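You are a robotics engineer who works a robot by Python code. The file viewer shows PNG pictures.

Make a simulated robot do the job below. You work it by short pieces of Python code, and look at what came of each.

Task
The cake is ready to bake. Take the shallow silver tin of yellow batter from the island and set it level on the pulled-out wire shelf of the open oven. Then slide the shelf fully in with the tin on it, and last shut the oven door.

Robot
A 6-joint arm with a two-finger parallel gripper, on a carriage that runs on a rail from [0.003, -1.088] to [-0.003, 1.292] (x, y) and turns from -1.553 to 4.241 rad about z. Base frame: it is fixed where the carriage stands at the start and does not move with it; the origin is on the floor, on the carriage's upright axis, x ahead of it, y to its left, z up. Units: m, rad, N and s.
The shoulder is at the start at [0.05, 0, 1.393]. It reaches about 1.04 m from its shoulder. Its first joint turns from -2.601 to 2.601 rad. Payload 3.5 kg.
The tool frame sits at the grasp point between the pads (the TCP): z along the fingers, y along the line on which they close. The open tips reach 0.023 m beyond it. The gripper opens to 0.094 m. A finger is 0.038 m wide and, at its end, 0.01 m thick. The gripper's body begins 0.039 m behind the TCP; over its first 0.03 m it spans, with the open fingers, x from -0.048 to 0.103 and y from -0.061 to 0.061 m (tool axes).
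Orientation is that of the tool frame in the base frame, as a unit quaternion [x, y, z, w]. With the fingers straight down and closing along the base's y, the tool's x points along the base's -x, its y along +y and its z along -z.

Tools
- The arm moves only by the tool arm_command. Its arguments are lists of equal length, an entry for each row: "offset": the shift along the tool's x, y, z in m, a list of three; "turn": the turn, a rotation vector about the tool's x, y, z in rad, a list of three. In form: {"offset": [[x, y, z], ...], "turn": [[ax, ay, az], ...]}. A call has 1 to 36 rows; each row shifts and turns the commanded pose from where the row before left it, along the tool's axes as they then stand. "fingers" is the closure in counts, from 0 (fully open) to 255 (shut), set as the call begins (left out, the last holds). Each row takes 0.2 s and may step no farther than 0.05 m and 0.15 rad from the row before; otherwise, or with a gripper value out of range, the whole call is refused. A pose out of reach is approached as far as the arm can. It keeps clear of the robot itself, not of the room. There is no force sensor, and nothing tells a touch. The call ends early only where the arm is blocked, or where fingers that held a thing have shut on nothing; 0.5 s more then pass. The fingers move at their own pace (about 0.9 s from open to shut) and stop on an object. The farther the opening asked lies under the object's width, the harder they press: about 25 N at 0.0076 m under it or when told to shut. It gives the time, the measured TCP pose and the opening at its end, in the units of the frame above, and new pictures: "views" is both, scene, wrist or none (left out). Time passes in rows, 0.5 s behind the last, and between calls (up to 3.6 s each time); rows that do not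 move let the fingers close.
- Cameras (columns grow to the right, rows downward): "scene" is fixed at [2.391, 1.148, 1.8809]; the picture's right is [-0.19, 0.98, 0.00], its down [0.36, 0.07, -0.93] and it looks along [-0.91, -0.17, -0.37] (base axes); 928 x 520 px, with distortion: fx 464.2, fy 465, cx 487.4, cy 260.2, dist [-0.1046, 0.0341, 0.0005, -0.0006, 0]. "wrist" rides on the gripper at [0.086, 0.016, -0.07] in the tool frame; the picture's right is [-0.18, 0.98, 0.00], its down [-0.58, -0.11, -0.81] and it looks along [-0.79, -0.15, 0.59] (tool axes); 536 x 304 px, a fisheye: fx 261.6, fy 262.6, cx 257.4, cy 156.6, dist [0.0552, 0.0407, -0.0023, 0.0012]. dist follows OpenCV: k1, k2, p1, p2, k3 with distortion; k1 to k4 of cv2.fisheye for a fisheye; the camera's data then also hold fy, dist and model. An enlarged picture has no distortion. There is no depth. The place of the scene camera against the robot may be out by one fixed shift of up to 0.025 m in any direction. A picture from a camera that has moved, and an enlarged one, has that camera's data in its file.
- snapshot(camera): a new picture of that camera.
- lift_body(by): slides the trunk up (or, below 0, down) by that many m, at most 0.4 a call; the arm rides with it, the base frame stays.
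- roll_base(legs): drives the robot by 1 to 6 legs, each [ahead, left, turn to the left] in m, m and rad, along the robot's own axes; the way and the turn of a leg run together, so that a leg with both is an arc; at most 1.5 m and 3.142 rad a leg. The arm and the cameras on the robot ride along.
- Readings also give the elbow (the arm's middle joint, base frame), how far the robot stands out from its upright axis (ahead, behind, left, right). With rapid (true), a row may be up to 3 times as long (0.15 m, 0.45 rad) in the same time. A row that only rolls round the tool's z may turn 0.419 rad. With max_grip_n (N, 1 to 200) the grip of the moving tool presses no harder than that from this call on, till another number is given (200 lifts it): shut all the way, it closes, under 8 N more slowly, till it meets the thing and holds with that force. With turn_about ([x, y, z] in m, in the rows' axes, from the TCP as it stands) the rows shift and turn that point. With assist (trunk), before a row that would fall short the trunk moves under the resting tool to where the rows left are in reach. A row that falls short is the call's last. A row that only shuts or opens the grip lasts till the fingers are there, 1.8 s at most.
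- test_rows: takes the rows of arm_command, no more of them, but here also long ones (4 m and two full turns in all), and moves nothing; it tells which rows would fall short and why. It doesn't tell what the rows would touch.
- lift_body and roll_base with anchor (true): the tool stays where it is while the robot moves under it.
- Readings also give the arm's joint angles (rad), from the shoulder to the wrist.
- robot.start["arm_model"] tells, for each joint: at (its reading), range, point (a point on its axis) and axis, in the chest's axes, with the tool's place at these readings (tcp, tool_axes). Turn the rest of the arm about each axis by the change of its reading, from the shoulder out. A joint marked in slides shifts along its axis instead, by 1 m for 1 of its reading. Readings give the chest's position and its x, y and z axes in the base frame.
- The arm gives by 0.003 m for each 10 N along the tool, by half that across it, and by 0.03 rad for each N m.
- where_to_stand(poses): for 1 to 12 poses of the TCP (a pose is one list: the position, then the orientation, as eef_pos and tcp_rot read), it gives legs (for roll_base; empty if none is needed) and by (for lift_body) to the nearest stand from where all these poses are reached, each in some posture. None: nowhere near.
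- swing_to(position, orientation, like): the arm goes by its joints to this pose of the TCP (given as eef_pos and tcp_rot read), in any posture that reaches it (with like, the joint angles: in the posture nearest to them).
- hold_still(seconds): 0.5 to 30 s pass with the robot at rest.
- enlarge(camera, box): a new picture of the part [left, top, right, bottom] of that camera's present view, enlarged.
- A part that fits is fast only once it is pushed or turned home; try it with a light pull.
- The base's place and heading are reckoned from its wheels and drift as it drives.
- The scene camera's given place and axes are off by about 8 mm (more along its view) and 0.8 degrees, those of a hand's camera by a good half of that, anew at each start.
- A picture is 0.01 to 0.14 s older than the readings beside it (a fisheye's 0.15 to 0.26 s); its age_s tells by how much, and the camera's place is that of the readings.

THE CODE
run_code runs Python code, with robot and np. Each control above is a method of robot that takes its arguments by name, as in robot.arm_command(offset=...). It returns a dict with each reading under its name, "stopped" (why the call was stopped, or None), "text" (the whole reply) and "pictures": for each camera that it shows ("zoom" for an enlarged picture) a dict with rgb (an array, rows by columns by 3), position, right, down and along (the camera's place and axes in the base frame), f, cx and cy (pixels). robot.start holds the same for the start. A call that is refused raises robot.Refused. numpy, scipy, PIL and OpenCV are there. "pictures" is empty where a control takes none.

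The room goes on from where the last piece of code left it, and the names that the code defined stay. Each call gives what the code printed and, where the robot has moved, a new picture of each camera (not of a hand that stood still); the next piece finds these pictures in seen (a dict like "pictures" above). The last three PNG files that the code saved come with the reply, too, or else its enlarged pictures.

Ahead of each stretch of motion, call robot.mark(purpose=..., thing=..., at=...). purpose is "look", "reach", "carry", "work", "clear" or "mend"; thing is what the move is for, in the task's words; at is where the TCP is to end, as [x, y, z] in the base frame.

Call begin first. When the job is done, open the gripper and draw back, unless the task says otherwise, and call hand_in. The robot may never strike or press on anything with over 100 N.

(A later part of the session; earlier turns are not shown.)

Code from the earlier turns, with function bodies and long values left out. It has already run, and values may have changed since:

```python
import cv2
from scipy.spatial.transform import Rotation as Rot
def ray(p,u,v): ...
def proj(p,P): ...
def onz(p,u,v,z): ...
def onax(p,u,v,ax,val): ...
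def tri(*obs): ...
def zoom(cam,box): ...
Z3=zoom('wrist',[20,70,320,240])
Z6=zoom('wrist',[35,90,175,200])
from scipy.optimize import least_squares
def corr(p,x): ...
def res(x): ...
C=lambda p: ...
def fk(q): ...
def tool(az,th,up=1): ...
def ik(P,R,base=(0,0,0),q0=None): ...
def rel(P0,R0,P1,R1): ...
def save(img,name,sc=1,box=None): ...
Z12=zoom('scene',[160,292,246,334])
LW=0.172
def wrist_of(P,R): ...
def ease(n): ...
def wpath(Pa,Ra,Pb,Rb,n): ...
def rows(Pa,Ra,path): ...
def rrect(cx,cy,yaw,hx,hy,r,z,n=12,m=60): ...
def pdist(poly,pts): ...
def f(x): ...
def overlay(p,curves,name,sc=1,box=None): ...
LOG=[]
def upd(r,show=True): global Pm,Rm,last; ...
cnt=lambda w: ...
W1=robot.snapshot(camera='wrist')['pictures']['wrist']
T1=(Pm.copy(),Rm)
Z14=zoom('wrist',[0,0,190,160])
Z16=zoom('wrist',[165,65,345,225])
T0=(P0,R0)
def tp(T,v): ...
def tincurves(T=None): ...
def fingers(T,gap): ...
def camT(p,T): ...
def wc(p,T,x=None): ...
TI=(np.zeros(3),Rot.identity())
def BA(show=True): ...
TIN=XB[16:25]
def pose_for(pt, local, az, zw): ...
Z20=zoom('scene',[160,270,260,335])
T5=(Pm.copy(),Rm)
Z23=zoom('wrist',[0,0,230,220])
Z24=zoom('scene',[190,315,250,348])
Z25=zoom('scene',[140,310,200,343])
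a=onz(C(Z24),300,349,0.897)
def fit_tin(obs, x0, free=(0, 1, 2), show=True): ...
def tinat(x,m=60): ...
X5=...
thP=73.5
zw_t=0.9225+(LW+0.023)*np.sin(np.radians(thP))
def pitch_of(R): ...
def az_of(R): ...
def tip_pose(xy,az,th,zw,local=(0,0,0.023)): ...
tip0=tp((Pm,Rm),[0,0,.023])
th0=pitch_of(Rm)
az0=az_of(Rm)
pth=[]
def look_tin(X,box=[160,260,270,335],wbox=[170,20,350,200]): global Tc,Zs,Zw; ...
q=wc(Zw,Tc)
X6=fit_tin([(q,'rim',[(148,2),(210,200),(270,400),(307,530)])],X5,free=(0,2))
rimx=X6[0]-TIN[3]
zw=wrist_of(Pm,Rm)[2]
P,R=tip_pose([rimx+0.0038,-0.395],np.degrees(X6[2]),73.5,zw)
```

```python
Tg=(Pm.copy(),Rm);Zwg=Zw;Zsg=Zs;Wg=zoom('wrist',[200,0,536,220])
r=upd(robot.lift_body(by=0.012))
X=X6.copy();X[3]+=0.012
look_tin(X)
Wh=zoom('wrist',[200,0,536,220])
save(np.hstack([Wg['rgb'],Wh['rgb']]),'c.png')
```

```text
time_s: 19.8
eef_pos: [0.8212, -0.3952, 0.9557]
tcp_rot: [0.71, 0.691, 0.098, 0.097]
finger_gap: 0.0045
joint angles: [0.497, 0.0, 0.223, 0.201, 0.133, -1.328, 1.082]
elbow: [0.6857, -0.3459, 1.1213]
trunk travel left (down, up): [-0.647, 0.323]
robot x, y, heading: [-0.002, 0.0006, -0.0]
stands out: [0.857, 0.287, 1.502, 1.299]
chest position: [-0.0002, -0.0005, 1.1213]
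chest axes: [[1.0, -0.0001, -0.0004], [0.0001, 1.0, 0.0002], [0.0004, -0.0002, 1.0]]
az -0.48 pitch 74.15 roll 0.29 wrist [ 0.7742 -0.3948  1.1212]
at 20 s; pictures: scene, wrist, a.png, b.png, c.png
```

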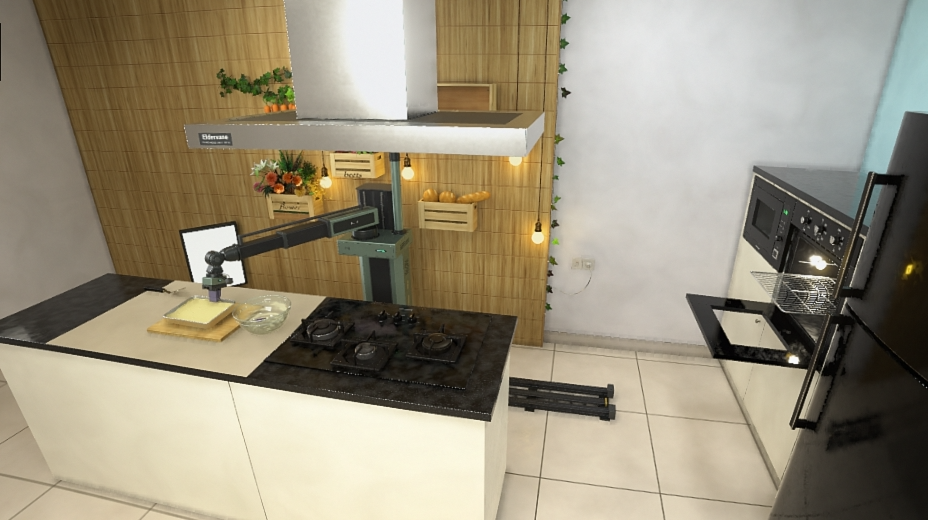

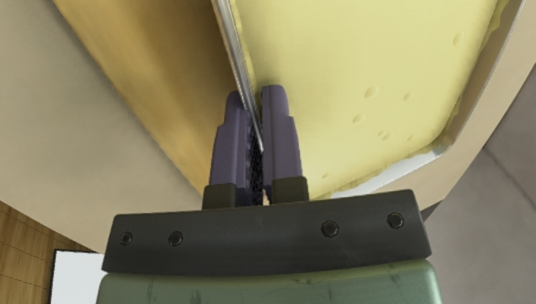

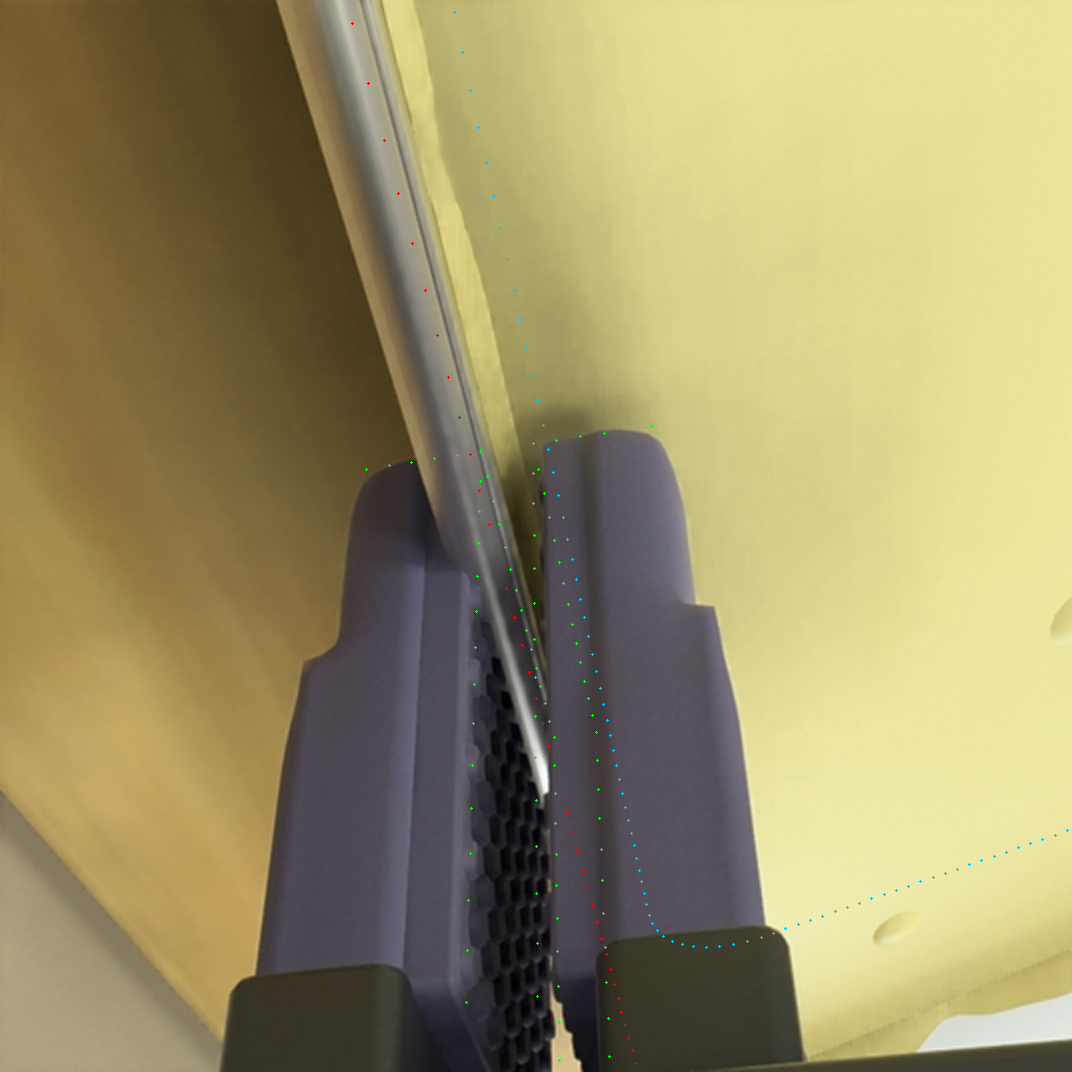

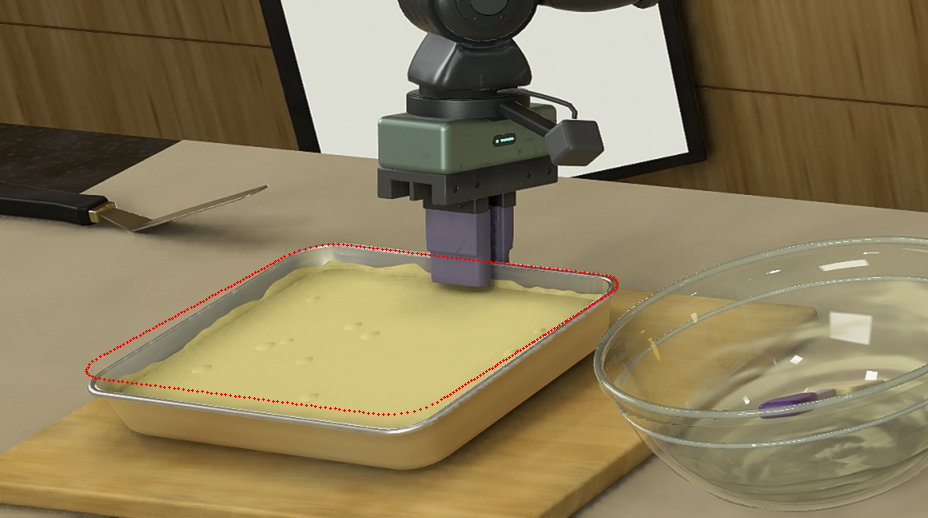

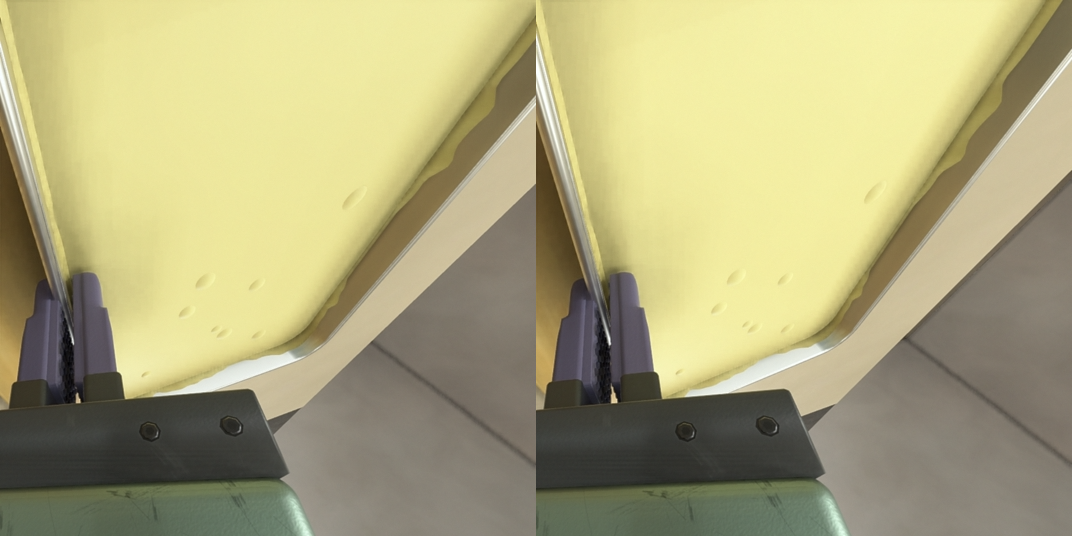

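```python
Pt=Pm+[-0.119,0,0]
robot.mark(purpose='work',thing='shallow silver tin of yellow batter',at=(Pt-[0,0,0.012]).tolist())
def sm(n):
    u=np.arange(1,n+1)/n;return u*u*(3-2*u)
pth=[(Pm+(Pt-Pm)*u,Rm) for u in sm(10)]
r=upd(robot.arm_command(**rows(Pm,Rm,pth),views='none'))
if r['stopped'] is None:
    r=upd(robot.lift_body(by=-0.012))
X7=X6.copy();X7[0]-=0.119
look_tin(X7,box=[160,250,280,335])
```

```text
time_s: 22.3
eef_pos: [0.7029, -0.3952, 0.9572]
tcp_rot: [0.709, 0.691, 0.098, 0.097]
finger_gap: 0.0048
joint angles: [0.578, 0.0, 0.173, 0.15, 0.152, -1.339, 1.0]
elbow: [0.5713, -0.3417, 1.121]
joints allow a turn about the tool's z of: [1.92, -4.014]
trunk travel left (down, up): [-0.647, 0.323]
robot x, y, heading: [-0.002, 0.0006, -0.0]
stands out: [0.738, 0.287, 1.502, 1.299]
chest position: [0.0007, -0.0011, 1.1235]
chest axes: [[1.0, 0.0, -0.0004], [0.0, 1.0, 0.0002], [0.0004, -0.0002, 1.0]]
az -0.44 pitch 74.14 roll 0.28 wrist [ 0.6559 -0.3948  1.1227]
time_s: 23.0
eef_pos: [0.7021, -0.3925, 0.9456]
tcp_rot: [0.708, 0.691, 0.101, 0.101]
finger_gap: 0.0041
joint angles: [0.578, 0.0, 0.171, 0.148, 0.155, -1.33, 0.998]
elbow: [0.5714, -0.3402, 1.1098]
trunk travel left (down, up): [-0.635, 0.335]
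robot x, y, heading: [-0.002, 0.0006, -0.0]
stands out: [0.737, 0.287, 1.502, 1.299]
chest position: [0.0014, 0.0007, 1.1103]
chest axes: [[1.0, 0.0, -0.0003], [0.0, 1.0, 0.0002], [0.0003, -0.0002, 1.0]]
az -0.70 pitch 73.57 roll 0.20 wrist [ 0.6535 -0.3919  1.1106]
at 23 s; pictures: scene, wrist, a.png, b.png
```

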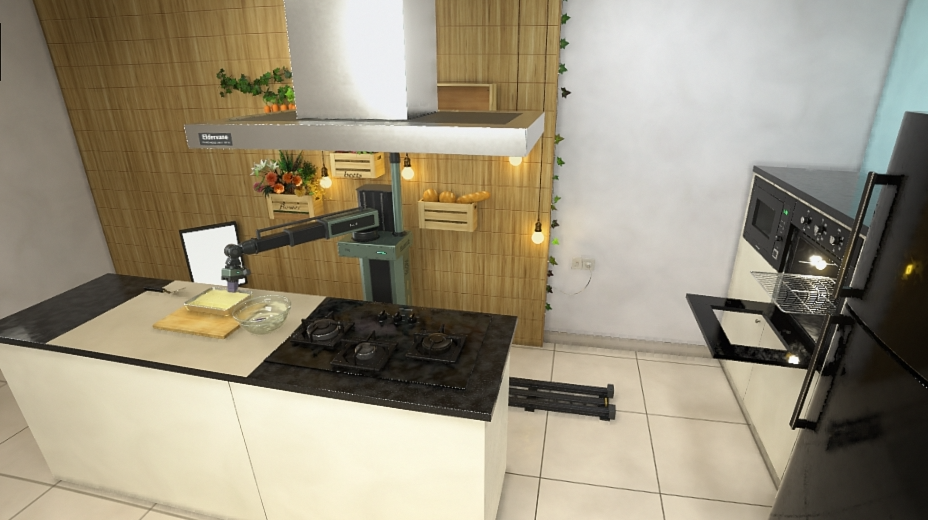

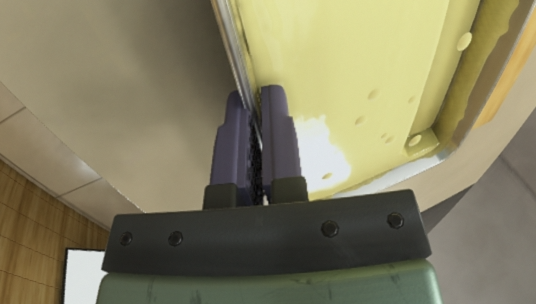

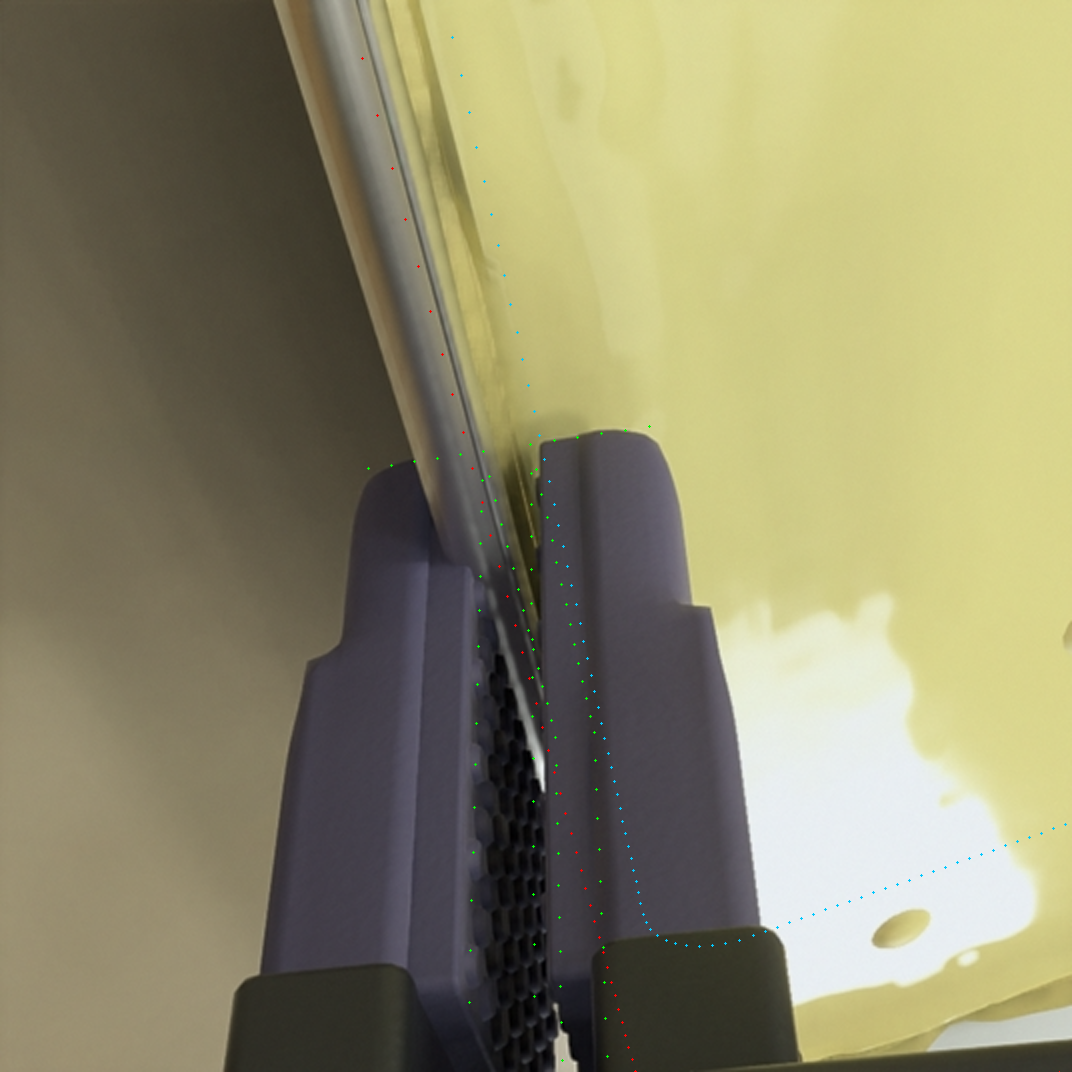

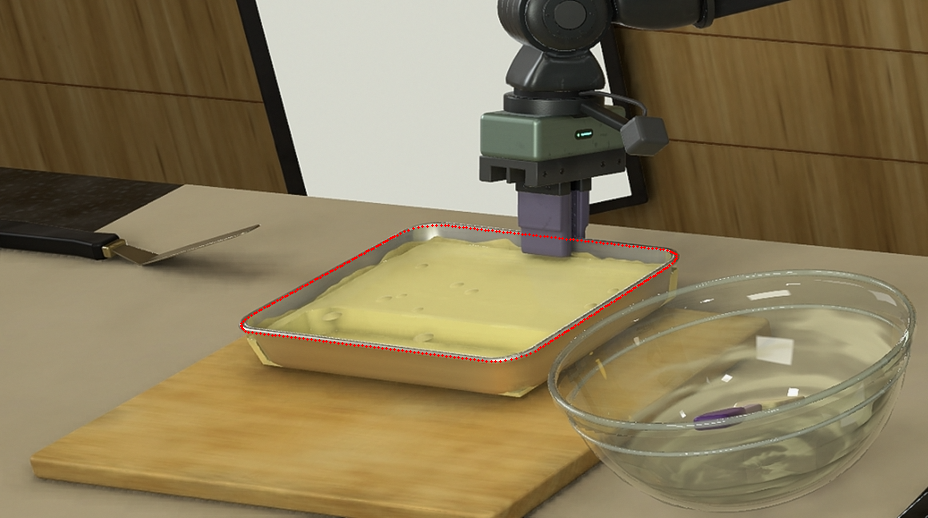

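```python
T7=(Pm.copy(),Rm)
Z26=zoom('scene',[140,310,200,343])
Z27=zoom('scene',[190,315,250,348])
Z28=zoom('scene',[180,280,260,325])
Z29=zoom('wrist',[200,0,536,220])
save(np.vstack([Z26['rgb'],Z27['rgb']]),'a.png');save(Z28['rgb'],'b.png');save(Z29['rgb'],'c.png',2)
```

```text
at 23 s; pictures: a.png, b.png, c.png
```

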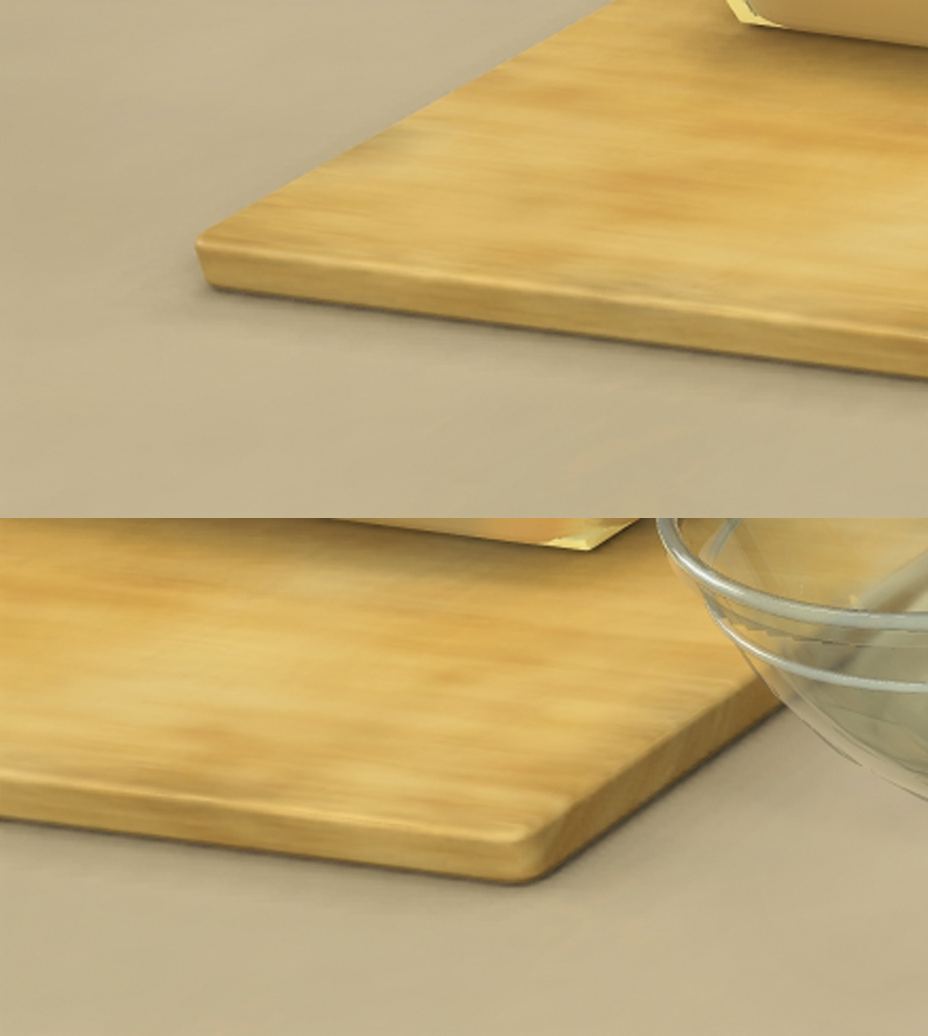

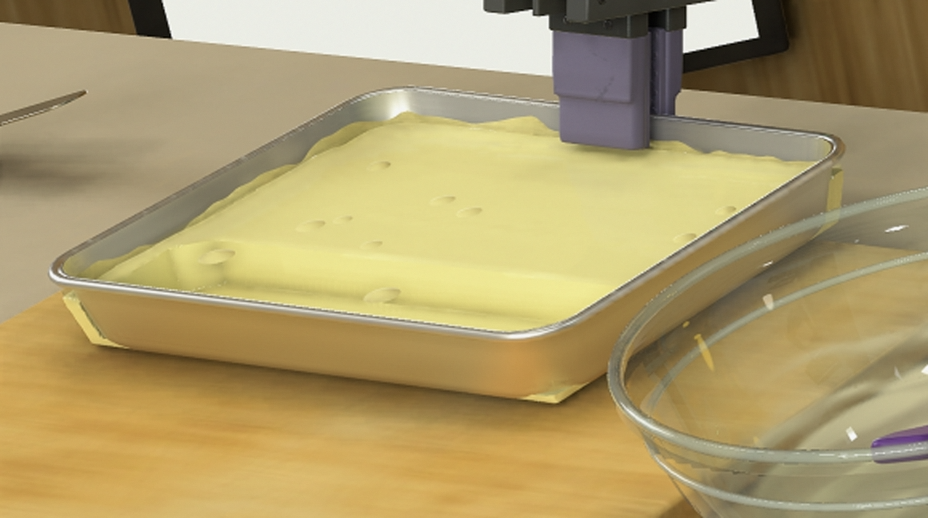

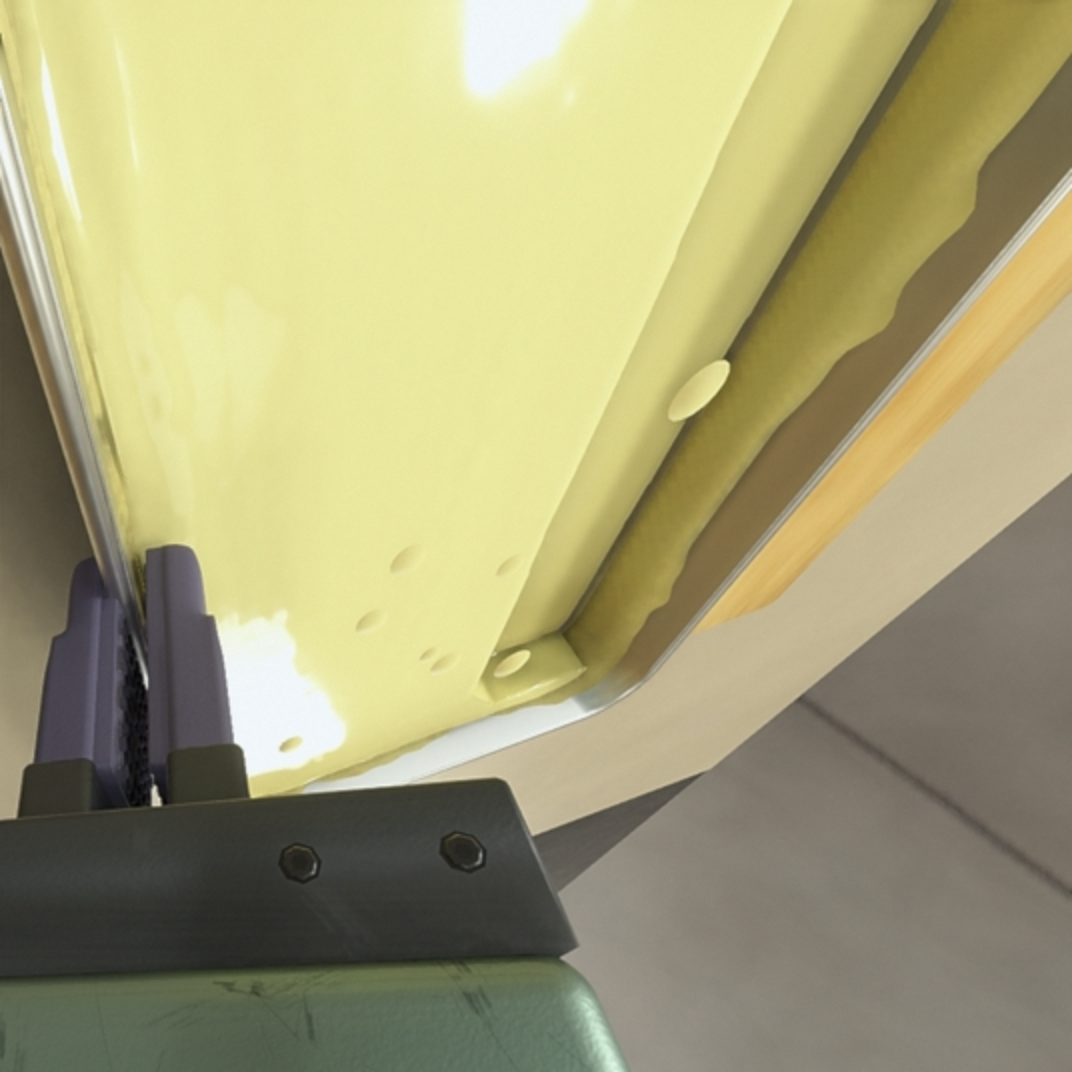

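```python
print(onz(C(Z25),106,298,0.897),onz(C(Z26),194,243,0.897))
print(onz(C(Z24),470,412,0.881),onz(C(Z27),520,364,0.881))
print('near right corner',onz(C(Z20),912,277,0.897),onz(C(Zs),771,318,0.897))
print('near edge',onz(C(Z28),830,243,0.897),onz(C(Z28),920,252,0.897), 'before',onz(C(Z12),845,152,0.897))
for l in LOG: print(l['time_s'],l['chest axes'][2],l['finger_gap'])
```

```text
[ 1.0604 -0.5612  0.897 ] [ 1.0283 -0.5636  0.897 ]
[ 1.0552 -0.1936  0.881 ] [ 1.0305 -0.1978  0.881 ]
near right corner [ 0.7592 -0.1927  0.897 ] [ 0.7326 -0.1896  0.897 ]
near edge [ 0.7343 -0.2763  0.897 ] [ 0.7341 -0.2331  0.897 ] before [ 0.7609 -0.3292  0.897 ]
3.8 [0.0, 0.0, 1.0] 0.0265
7.9 [0.0001, 0.0, 1.0] 0.0265
8.9 [0.0, 0.0, 1.0] 0.0265
9.9 [0.0, 0.0, 1.0] 0.0236
11.2 [-0.0001, 0.0, 1.0] 0.0236
12.1 [-0.0012, 0.0007, 1.0] 0.0197
13.3 [-0.0001, 0.0, 1.0] 0.0104
14.5 [0.0, 0.0, 1.0] 0.0239
15.8 [0.0, 0.0, 1.0] 0.0239
18.0 [-0.0001, 0.0, 1.0] 0.0239
18.9 [-0.0004, 0.0002, 1.0] 0.0037
19.8 [0.0004, -0.0002, 1.0] 0.0045
22.3 [0.0004, -0.0002, 1.0] 0.0048
23.0 [0.0003, -0.0002, 1.0] 0.0041
at 23 s; pictures: none, as the robot has not moved
```

```python
zw=wrist_of(Pm,Rm)[2];tip0=tp((Pm,Rm),[0,0,.023]);th0=pitch_of(Rm);az0=az_of(Rm);print(tip0,th0,az0)
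robot.mark(purpose='work',thing='shallow silver tin of yellow batter',at=(Pm-[0.018,0,0]).tolist())
pth=[tip_pose(tip0[:2]-[d,0],az0,th0-a,zw) for d,a in[(0,2),(0.002,3),(0.008,3),(0.015,3),(0.018,3)]]
r=upd(robot.arm_command(**rows(Pm,Rm,pth)))
Z30=zoom('scene',[140,310,200,343])
Z31=zoom('scene',[180,280,260,325])
def shift_of(A,B,uv,h=30,srch=120):
    a=cv2.cvtColor(A['rgb'],cv2.COLOR_RGB2LAB).astype(np.float32);b=cv2.cvtColor(B['rgb'],cv2.COLOR_RGB2LAB).astype(np.float32)
    u,v=uv;t=a[v-h:v+h,u-h:u+h];u0,v0=max(0,u-h-srch),max(0,v-h-srch)
    m=cv2.matchTemplate(b[v0:v+h+srch,u0:u+h+srch],t,cv2.TM_CCOEFF_NORMED);_,mx,_,loc=cv2.minMaxLoc(m)
    return (loc[0]+u0+h,loc[1]+v0+h),mx
uv,mx=shift_of(Z25,Z30,(106,298),50,200);print(uv,mx,onz(C(Z30),*uv,0.897))
save(Z30['rgb'],'a.png');save(Z31['rgb'],'b.png')
```

```text
[ 0.7086 -0.3926  0.9235] 73.56901858848312 -1.3639657507935132
time_s: 24.3
eef_pos: [0.683, -0.394, 0.9482]
tcp_rot: [0.706, 0.688, 0.115, 0.12]
finger_gap: 0.0045
joint angles: [0.599, 0.0, 0.159, 0.136, 0.187, -1.29, 0.972]
elbow: [0.5439, -0.3342, 1.1139]
joints allow a turn about the tool's z of: [1.92, -3.84]
trunk travel left (down, up): [-0.635, 0.335]
robot x, y, heading: [-0.002, 0.0006, -0.0]
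stands out: [0.715, 0.287, 1.502, 1.299]
chest position: [0.0016, 0.0007, 1.1105]
chest axes: [[1.0, 0.0, -0.0005], [0.0, 1.0, 0.0002], [0.0005, -0.0002, 1.0]]
az -1.96 pitch 70.86 roll -0.16 wrist [ 0.6266 -0.3921  1.1107]
(195, 240) 0.9910839200019836 [ 1.0268 -0.5648  0.897 ]
at 24 s; pictures: scene, wrist, a.png, b.png
```

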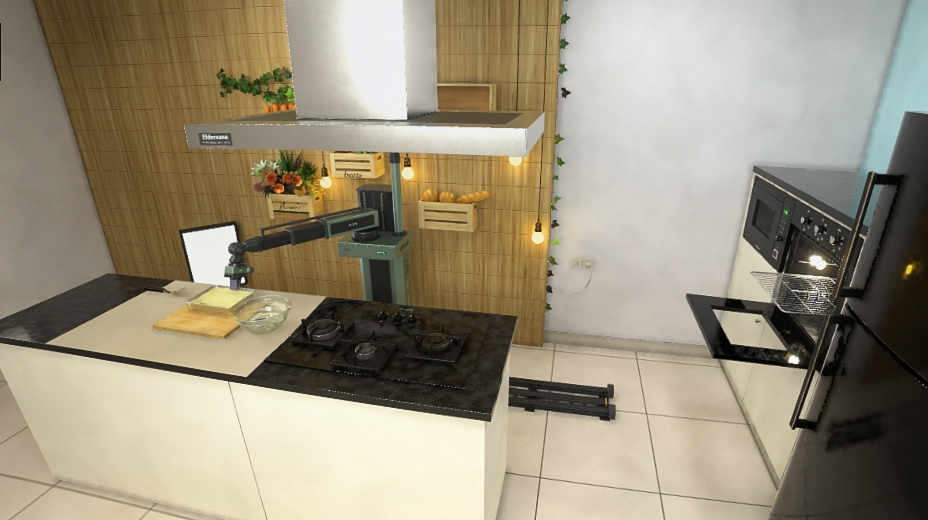

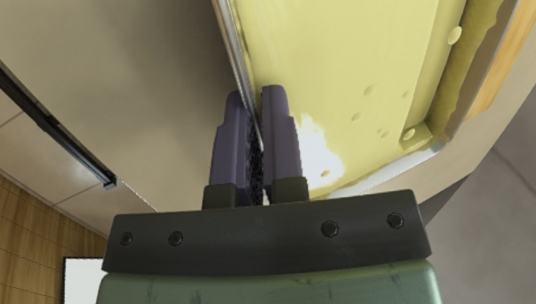

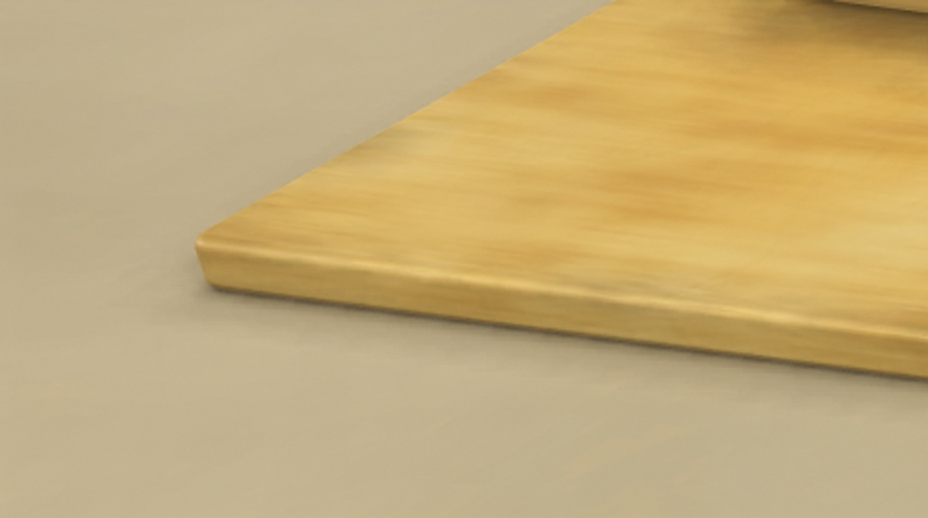

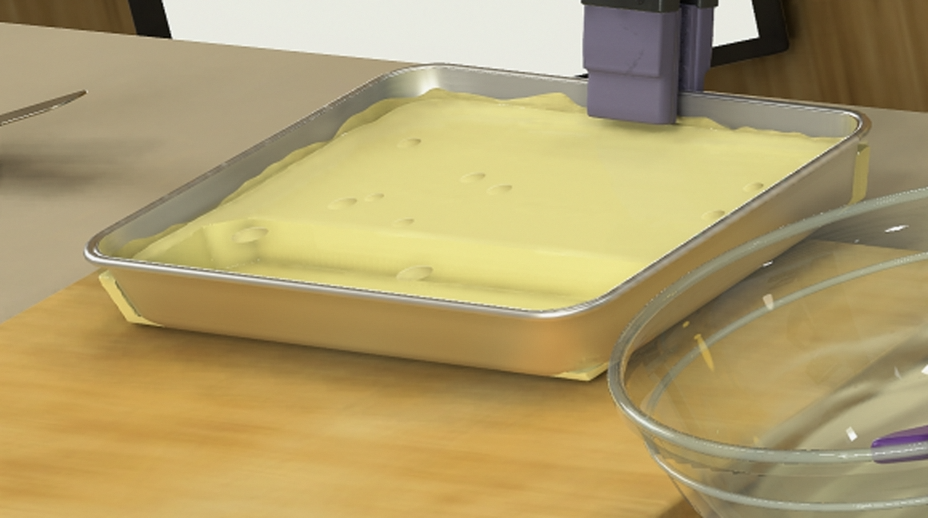

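```python
zw=wrist_of(Pm,Rm)[2];tip0=tp((Pm,Rm),[0,0,.023]);th0=pitch_of(Rm);az0=az_of(Rm);print(tip0,th0,az0)
pth=[tip_pose(tip0[:2]-[d,0],az0,th0+a,zw) for d,a in[(0.002,0),(0.007,0),(0.0105,0.5),(0.0115,2),(0.012,3.1)]]
r=upd(robot.arm_command(**rows(Pm,Rm,pth),views='none'),False)
tip0=tp((Pm,Rm),[0,0,.023]);th0=pitch_of(Rm);az0=az_of(Rm);zw=wrist_of(Pm,Rm)[2];print(tip0,th0,az0,last['finger_gap'])
X8=X6.copy();X8[0]=tip0[0]-0.0040+TIN[3];print(X8)
robot.mark(purpose='reach',thing='shallow silver tin of yellow batter',at=[0.635,-0.397,0.934])
r=upd(robot.arm_command(offset=[[0,0,0]],turn=[[0,0,0]],fingers=cnt(0.024),views='none'),False)
print(last['finger_gap'])
tip0=tp((Pm,Rm),[0,0,.023]);th0=pitch_of(Rm);az0=az_of(Rm);zw=wrist_of(Pm,Rm)[2]
pth=[]
for u in ease(12):
    th=th0+(2.5-th0)*u
    dx=np.interp(u,[0,0.2,0.35,1],[0,-0.004,-0.005,-0.022])
    pth.append(tip_pose([tip0[0]+dx,tip0[1]+(-0.396-tip0[1])*u],az0,th,zw))
r=upd(robot.arm_command(**rows(Pm,Rm,pth),fingers=cnt(0.080)))
T8=(Pm.copy(),Rm)
Z32=zoom('wrist',[0,0,230,220]);Z33=zoom('scene',[180,280,260,325])
overlay(wc(Z32,T8),tinat(X8),'a.png',2);overlay(C(Z33),tinat(X8)[:1],'b.png')
```

```text
[ 0.6905 -0.3943  0.9265] 70.85945234343856 -1.5060633287345115
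[ 0.6784 -0.3934  0.9238] 73.65912619051073 -1.4780247948855851 0.004
[ 0.769  -0.3973 -0.0207  0.9337  0.      0.    ]
0.0237
time_s: 29.2
eef_pos: [0.6332, -0.3958, 1.1014]
tcp_rot: [0.52, 0.504, 0.481, 0.494]
finger_gap: 0.08
joint angles: [0.757, 0.0, 0.094, 0.073, 1.496, -0.731, 0.058]
elbow: [0.3885, -0.3219, 1.112]
joints allow a turn about the tool's z of: [2.967, -2.967]
trunk travel left (down, up): [-0.635, 0.335]
robot x, y, heading: [-0.002, 0.0006, -0.0]
stands out: [0.659, 0.287, 1.502, 1.299]
chest position: [-0.0001, -0.0008, 1.1106]
chest axes: [[1.0, 0.0, 0.0], [0.0, 1.0, 0.0], [0.0, 0.0, 1.0]]
az -1.66 pitch 2.81 roll 0.13 wrist [ 0.4615 -0.3908  1.1098]
at 29 s; pictures: scene, wrist, a.png, b.png
```

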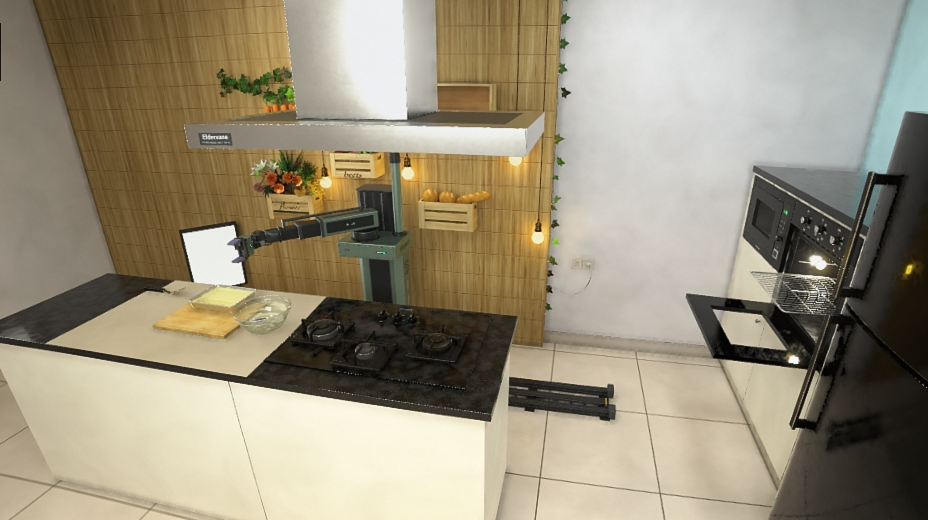

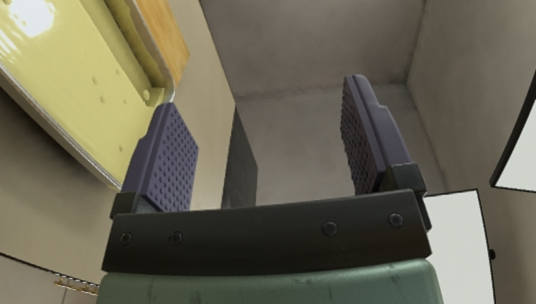

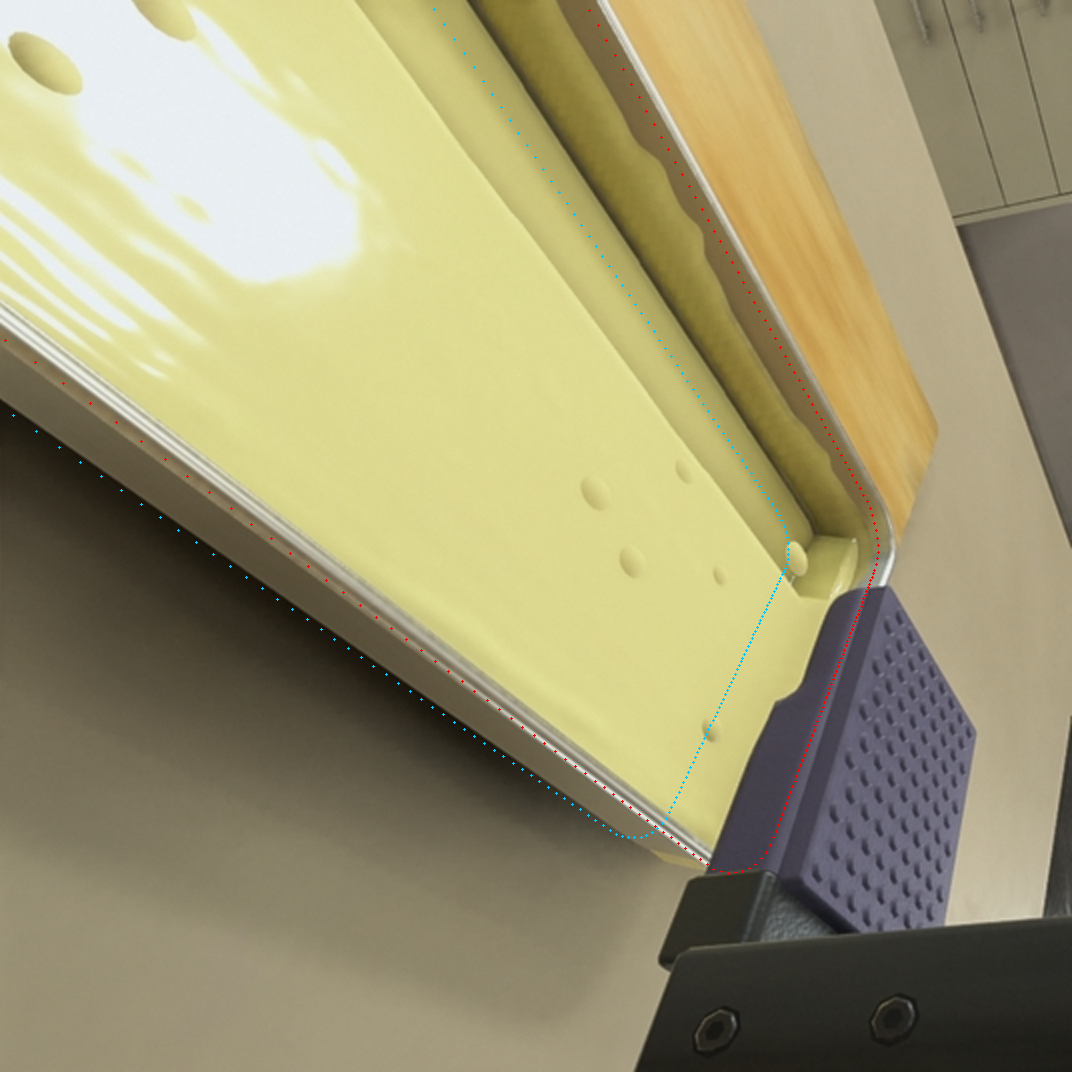

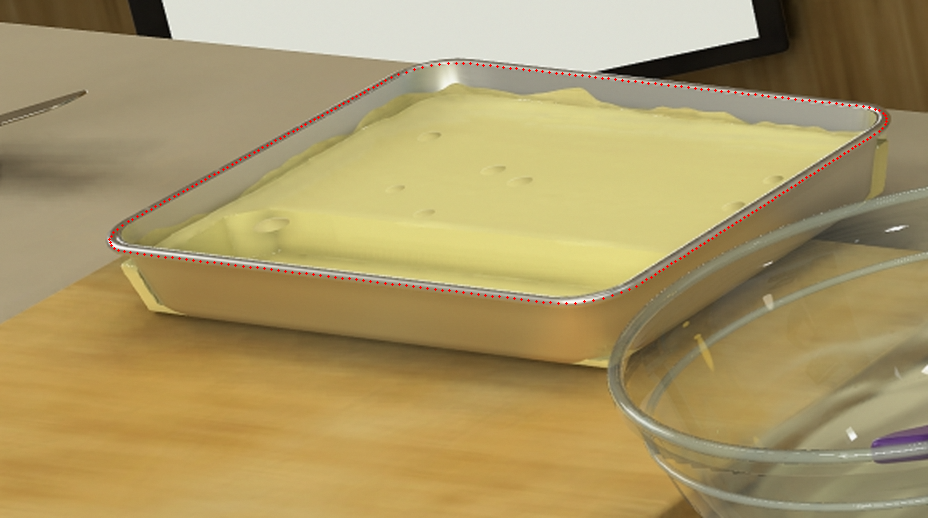

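```python
r=upd(robot.lift_body(by=-0.158))
T9=(Pm.copy(),Rm)
Z34=zoom('wrist',[80,0,300,250]);Z35=zoom('scene',[190,262,290,322])
overlay(wc(Z34,T9),tinat(X8)+[fingers(T9,.08)],'a.png',2);overlay(C(Z35),tinat(X8)[:1],'b.png')
```

```text
time_s: 31.4
eef_pos: [0.6339, -0.3944, 0.9433]
tcp_rot: [0.518, 0.504, 0.482, 0.495]
finger_gap: 0.08
joint angles: [0.759, 0.0, 0.094, 0.073, 1.501, -0.731, 0.052]
elbow: [0.391, -0.3228, 0.9533]
trunk travel left (down, up): [-0.477, 0.493]
robot x, y, heading: [-0.002, 0.0006, -0.0]
stands out: [0.659, 0.287, 1.502, 1.299]
chest position: [-0.0009, 0.0002, 0.9523]
chest axes: [[1.0, 0.0, 0.0], [0.0, 1.0, 0.0], [0.0, 0.0, 1.0]]
az -1.55 pitch 2.58 roll 0.02 wrist [ 0.4621 -0.3898  0.951 ]
at 31 s; pictures: scene, wrist, a.png, b.png
```

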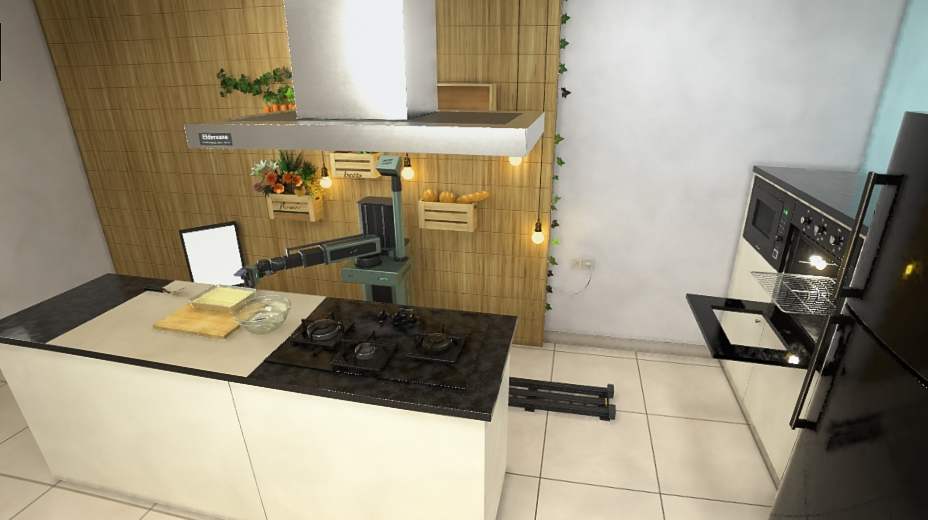

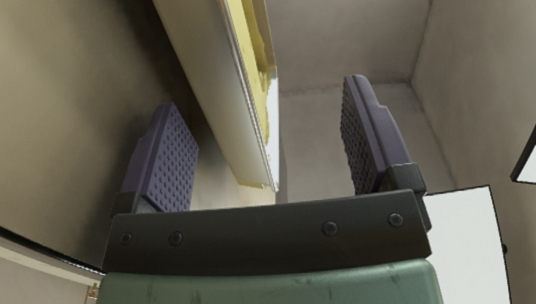

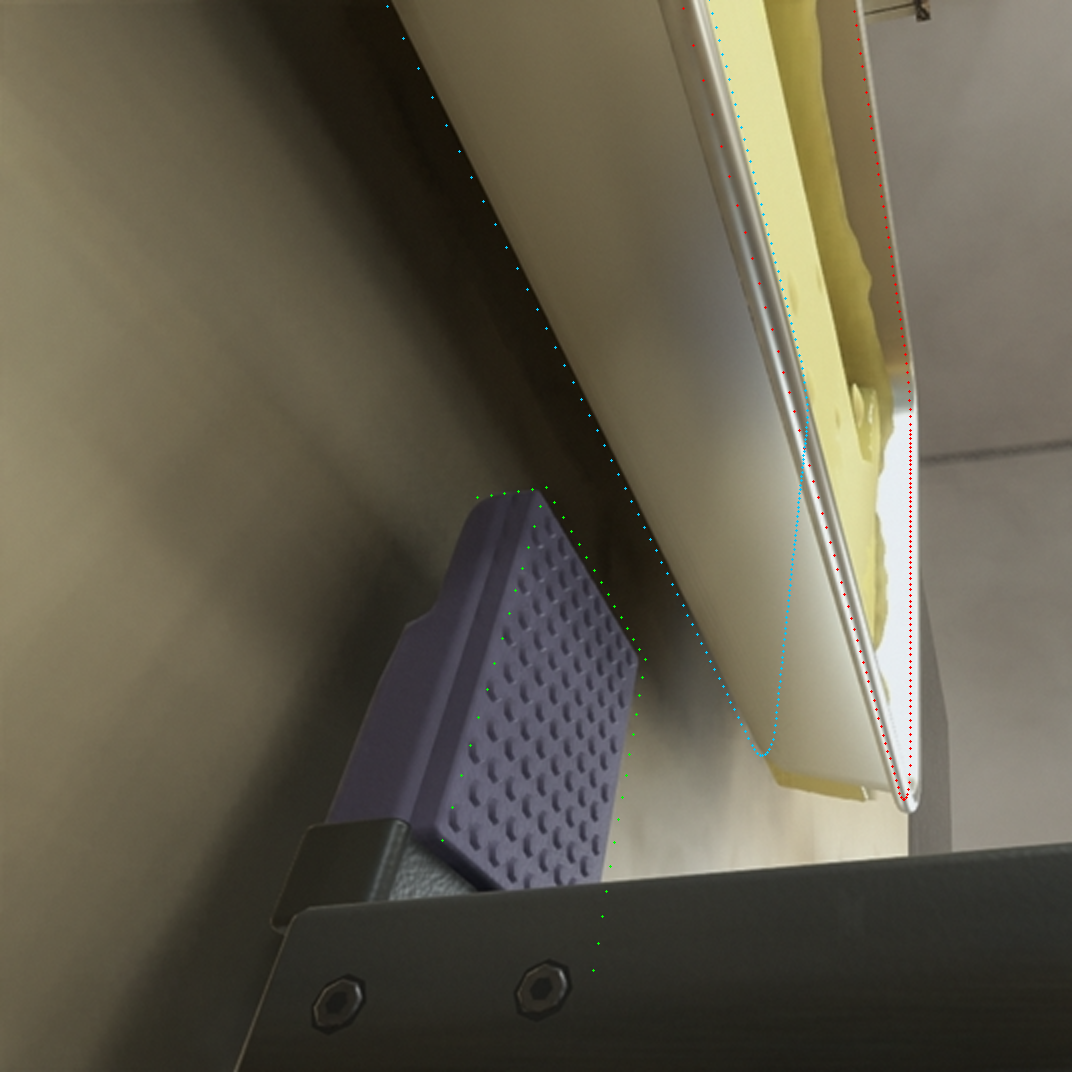

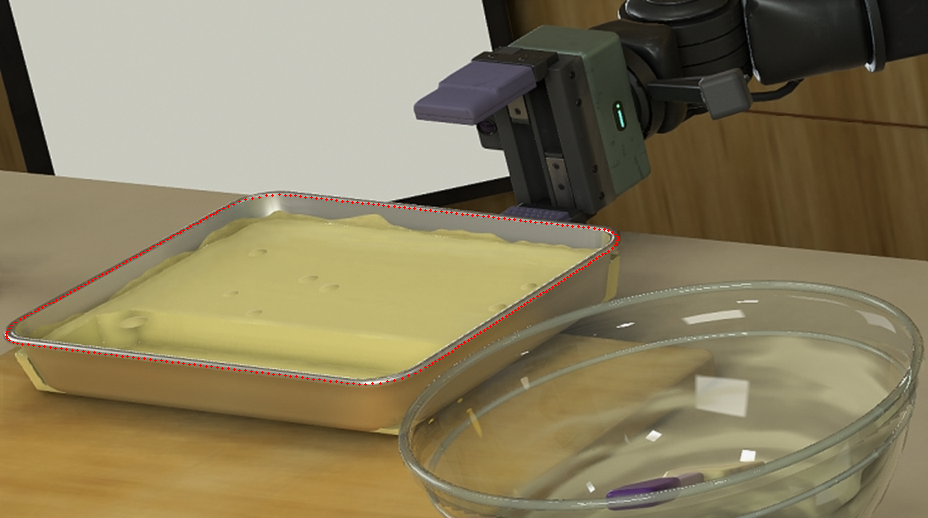

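```python
q=wc(Z16,TI)
for nm,uv in [('tip',(130,136)),('thin end',(110,222)),('step',(92,231)),('mid',(76,285)),('base',(56,390))]: print(nm,onax(q,*uv,0,0.0175)+[0,0.01325,0])
for nm,uv in [('mount',(41,400)),('mount2',(28,460))]: print(nm,onax(q,*uv,0,0.019)+[0,0.01325,0])
Z36=zoom('wrist',[0,190,130,300]);save(Z36['rgb'],'a.png',2)
im=Z34['rgb'].astype(float);save(np.clip(255*(im/255)**0.45,0,255),'b.png',2)
print(onax(wc(Z34,T9),454,420,1,-0.925))
print([onz(wc(Z3,T0),u,v,0.881) for u,v in[(0,99),(200,55),(437,2)]])
print([onz(wc(W1,T1),u,v,0.881) for u,v in[(0,216),(50,240),(100,265)]])
```

```text
tip [ 0.0175 -0.0108  0.0232]
thin end [ 0.0175 -0.0115  0.0036]
step [ 0.0175 -0.0142  0.0022]
mid [ 0.0175 -0.015  -0.0081]
base [ 0.0175 -0.0147 -0.0254]
mount [ 0.019  -0.0156 -0.0276]
mount2 [ 0.019  -0.0156 -0.0357]
[ 0.863  -0.925   0.8816]
[array([ 0.5763, -0.4845,  0.881 ]), array([ 0.5758, -0.2264,  0.881 ]), array([0.5746, 0.0257, 0.881 ])]
[array([ 0.5782, -0.5318,  0.881 ]), array([ 0.5838, -0.6471,  0.881 ]), array([ 0.5827, -0.8102,  0.881 ])]
at 31 s; pictures: a.png, b.png
```

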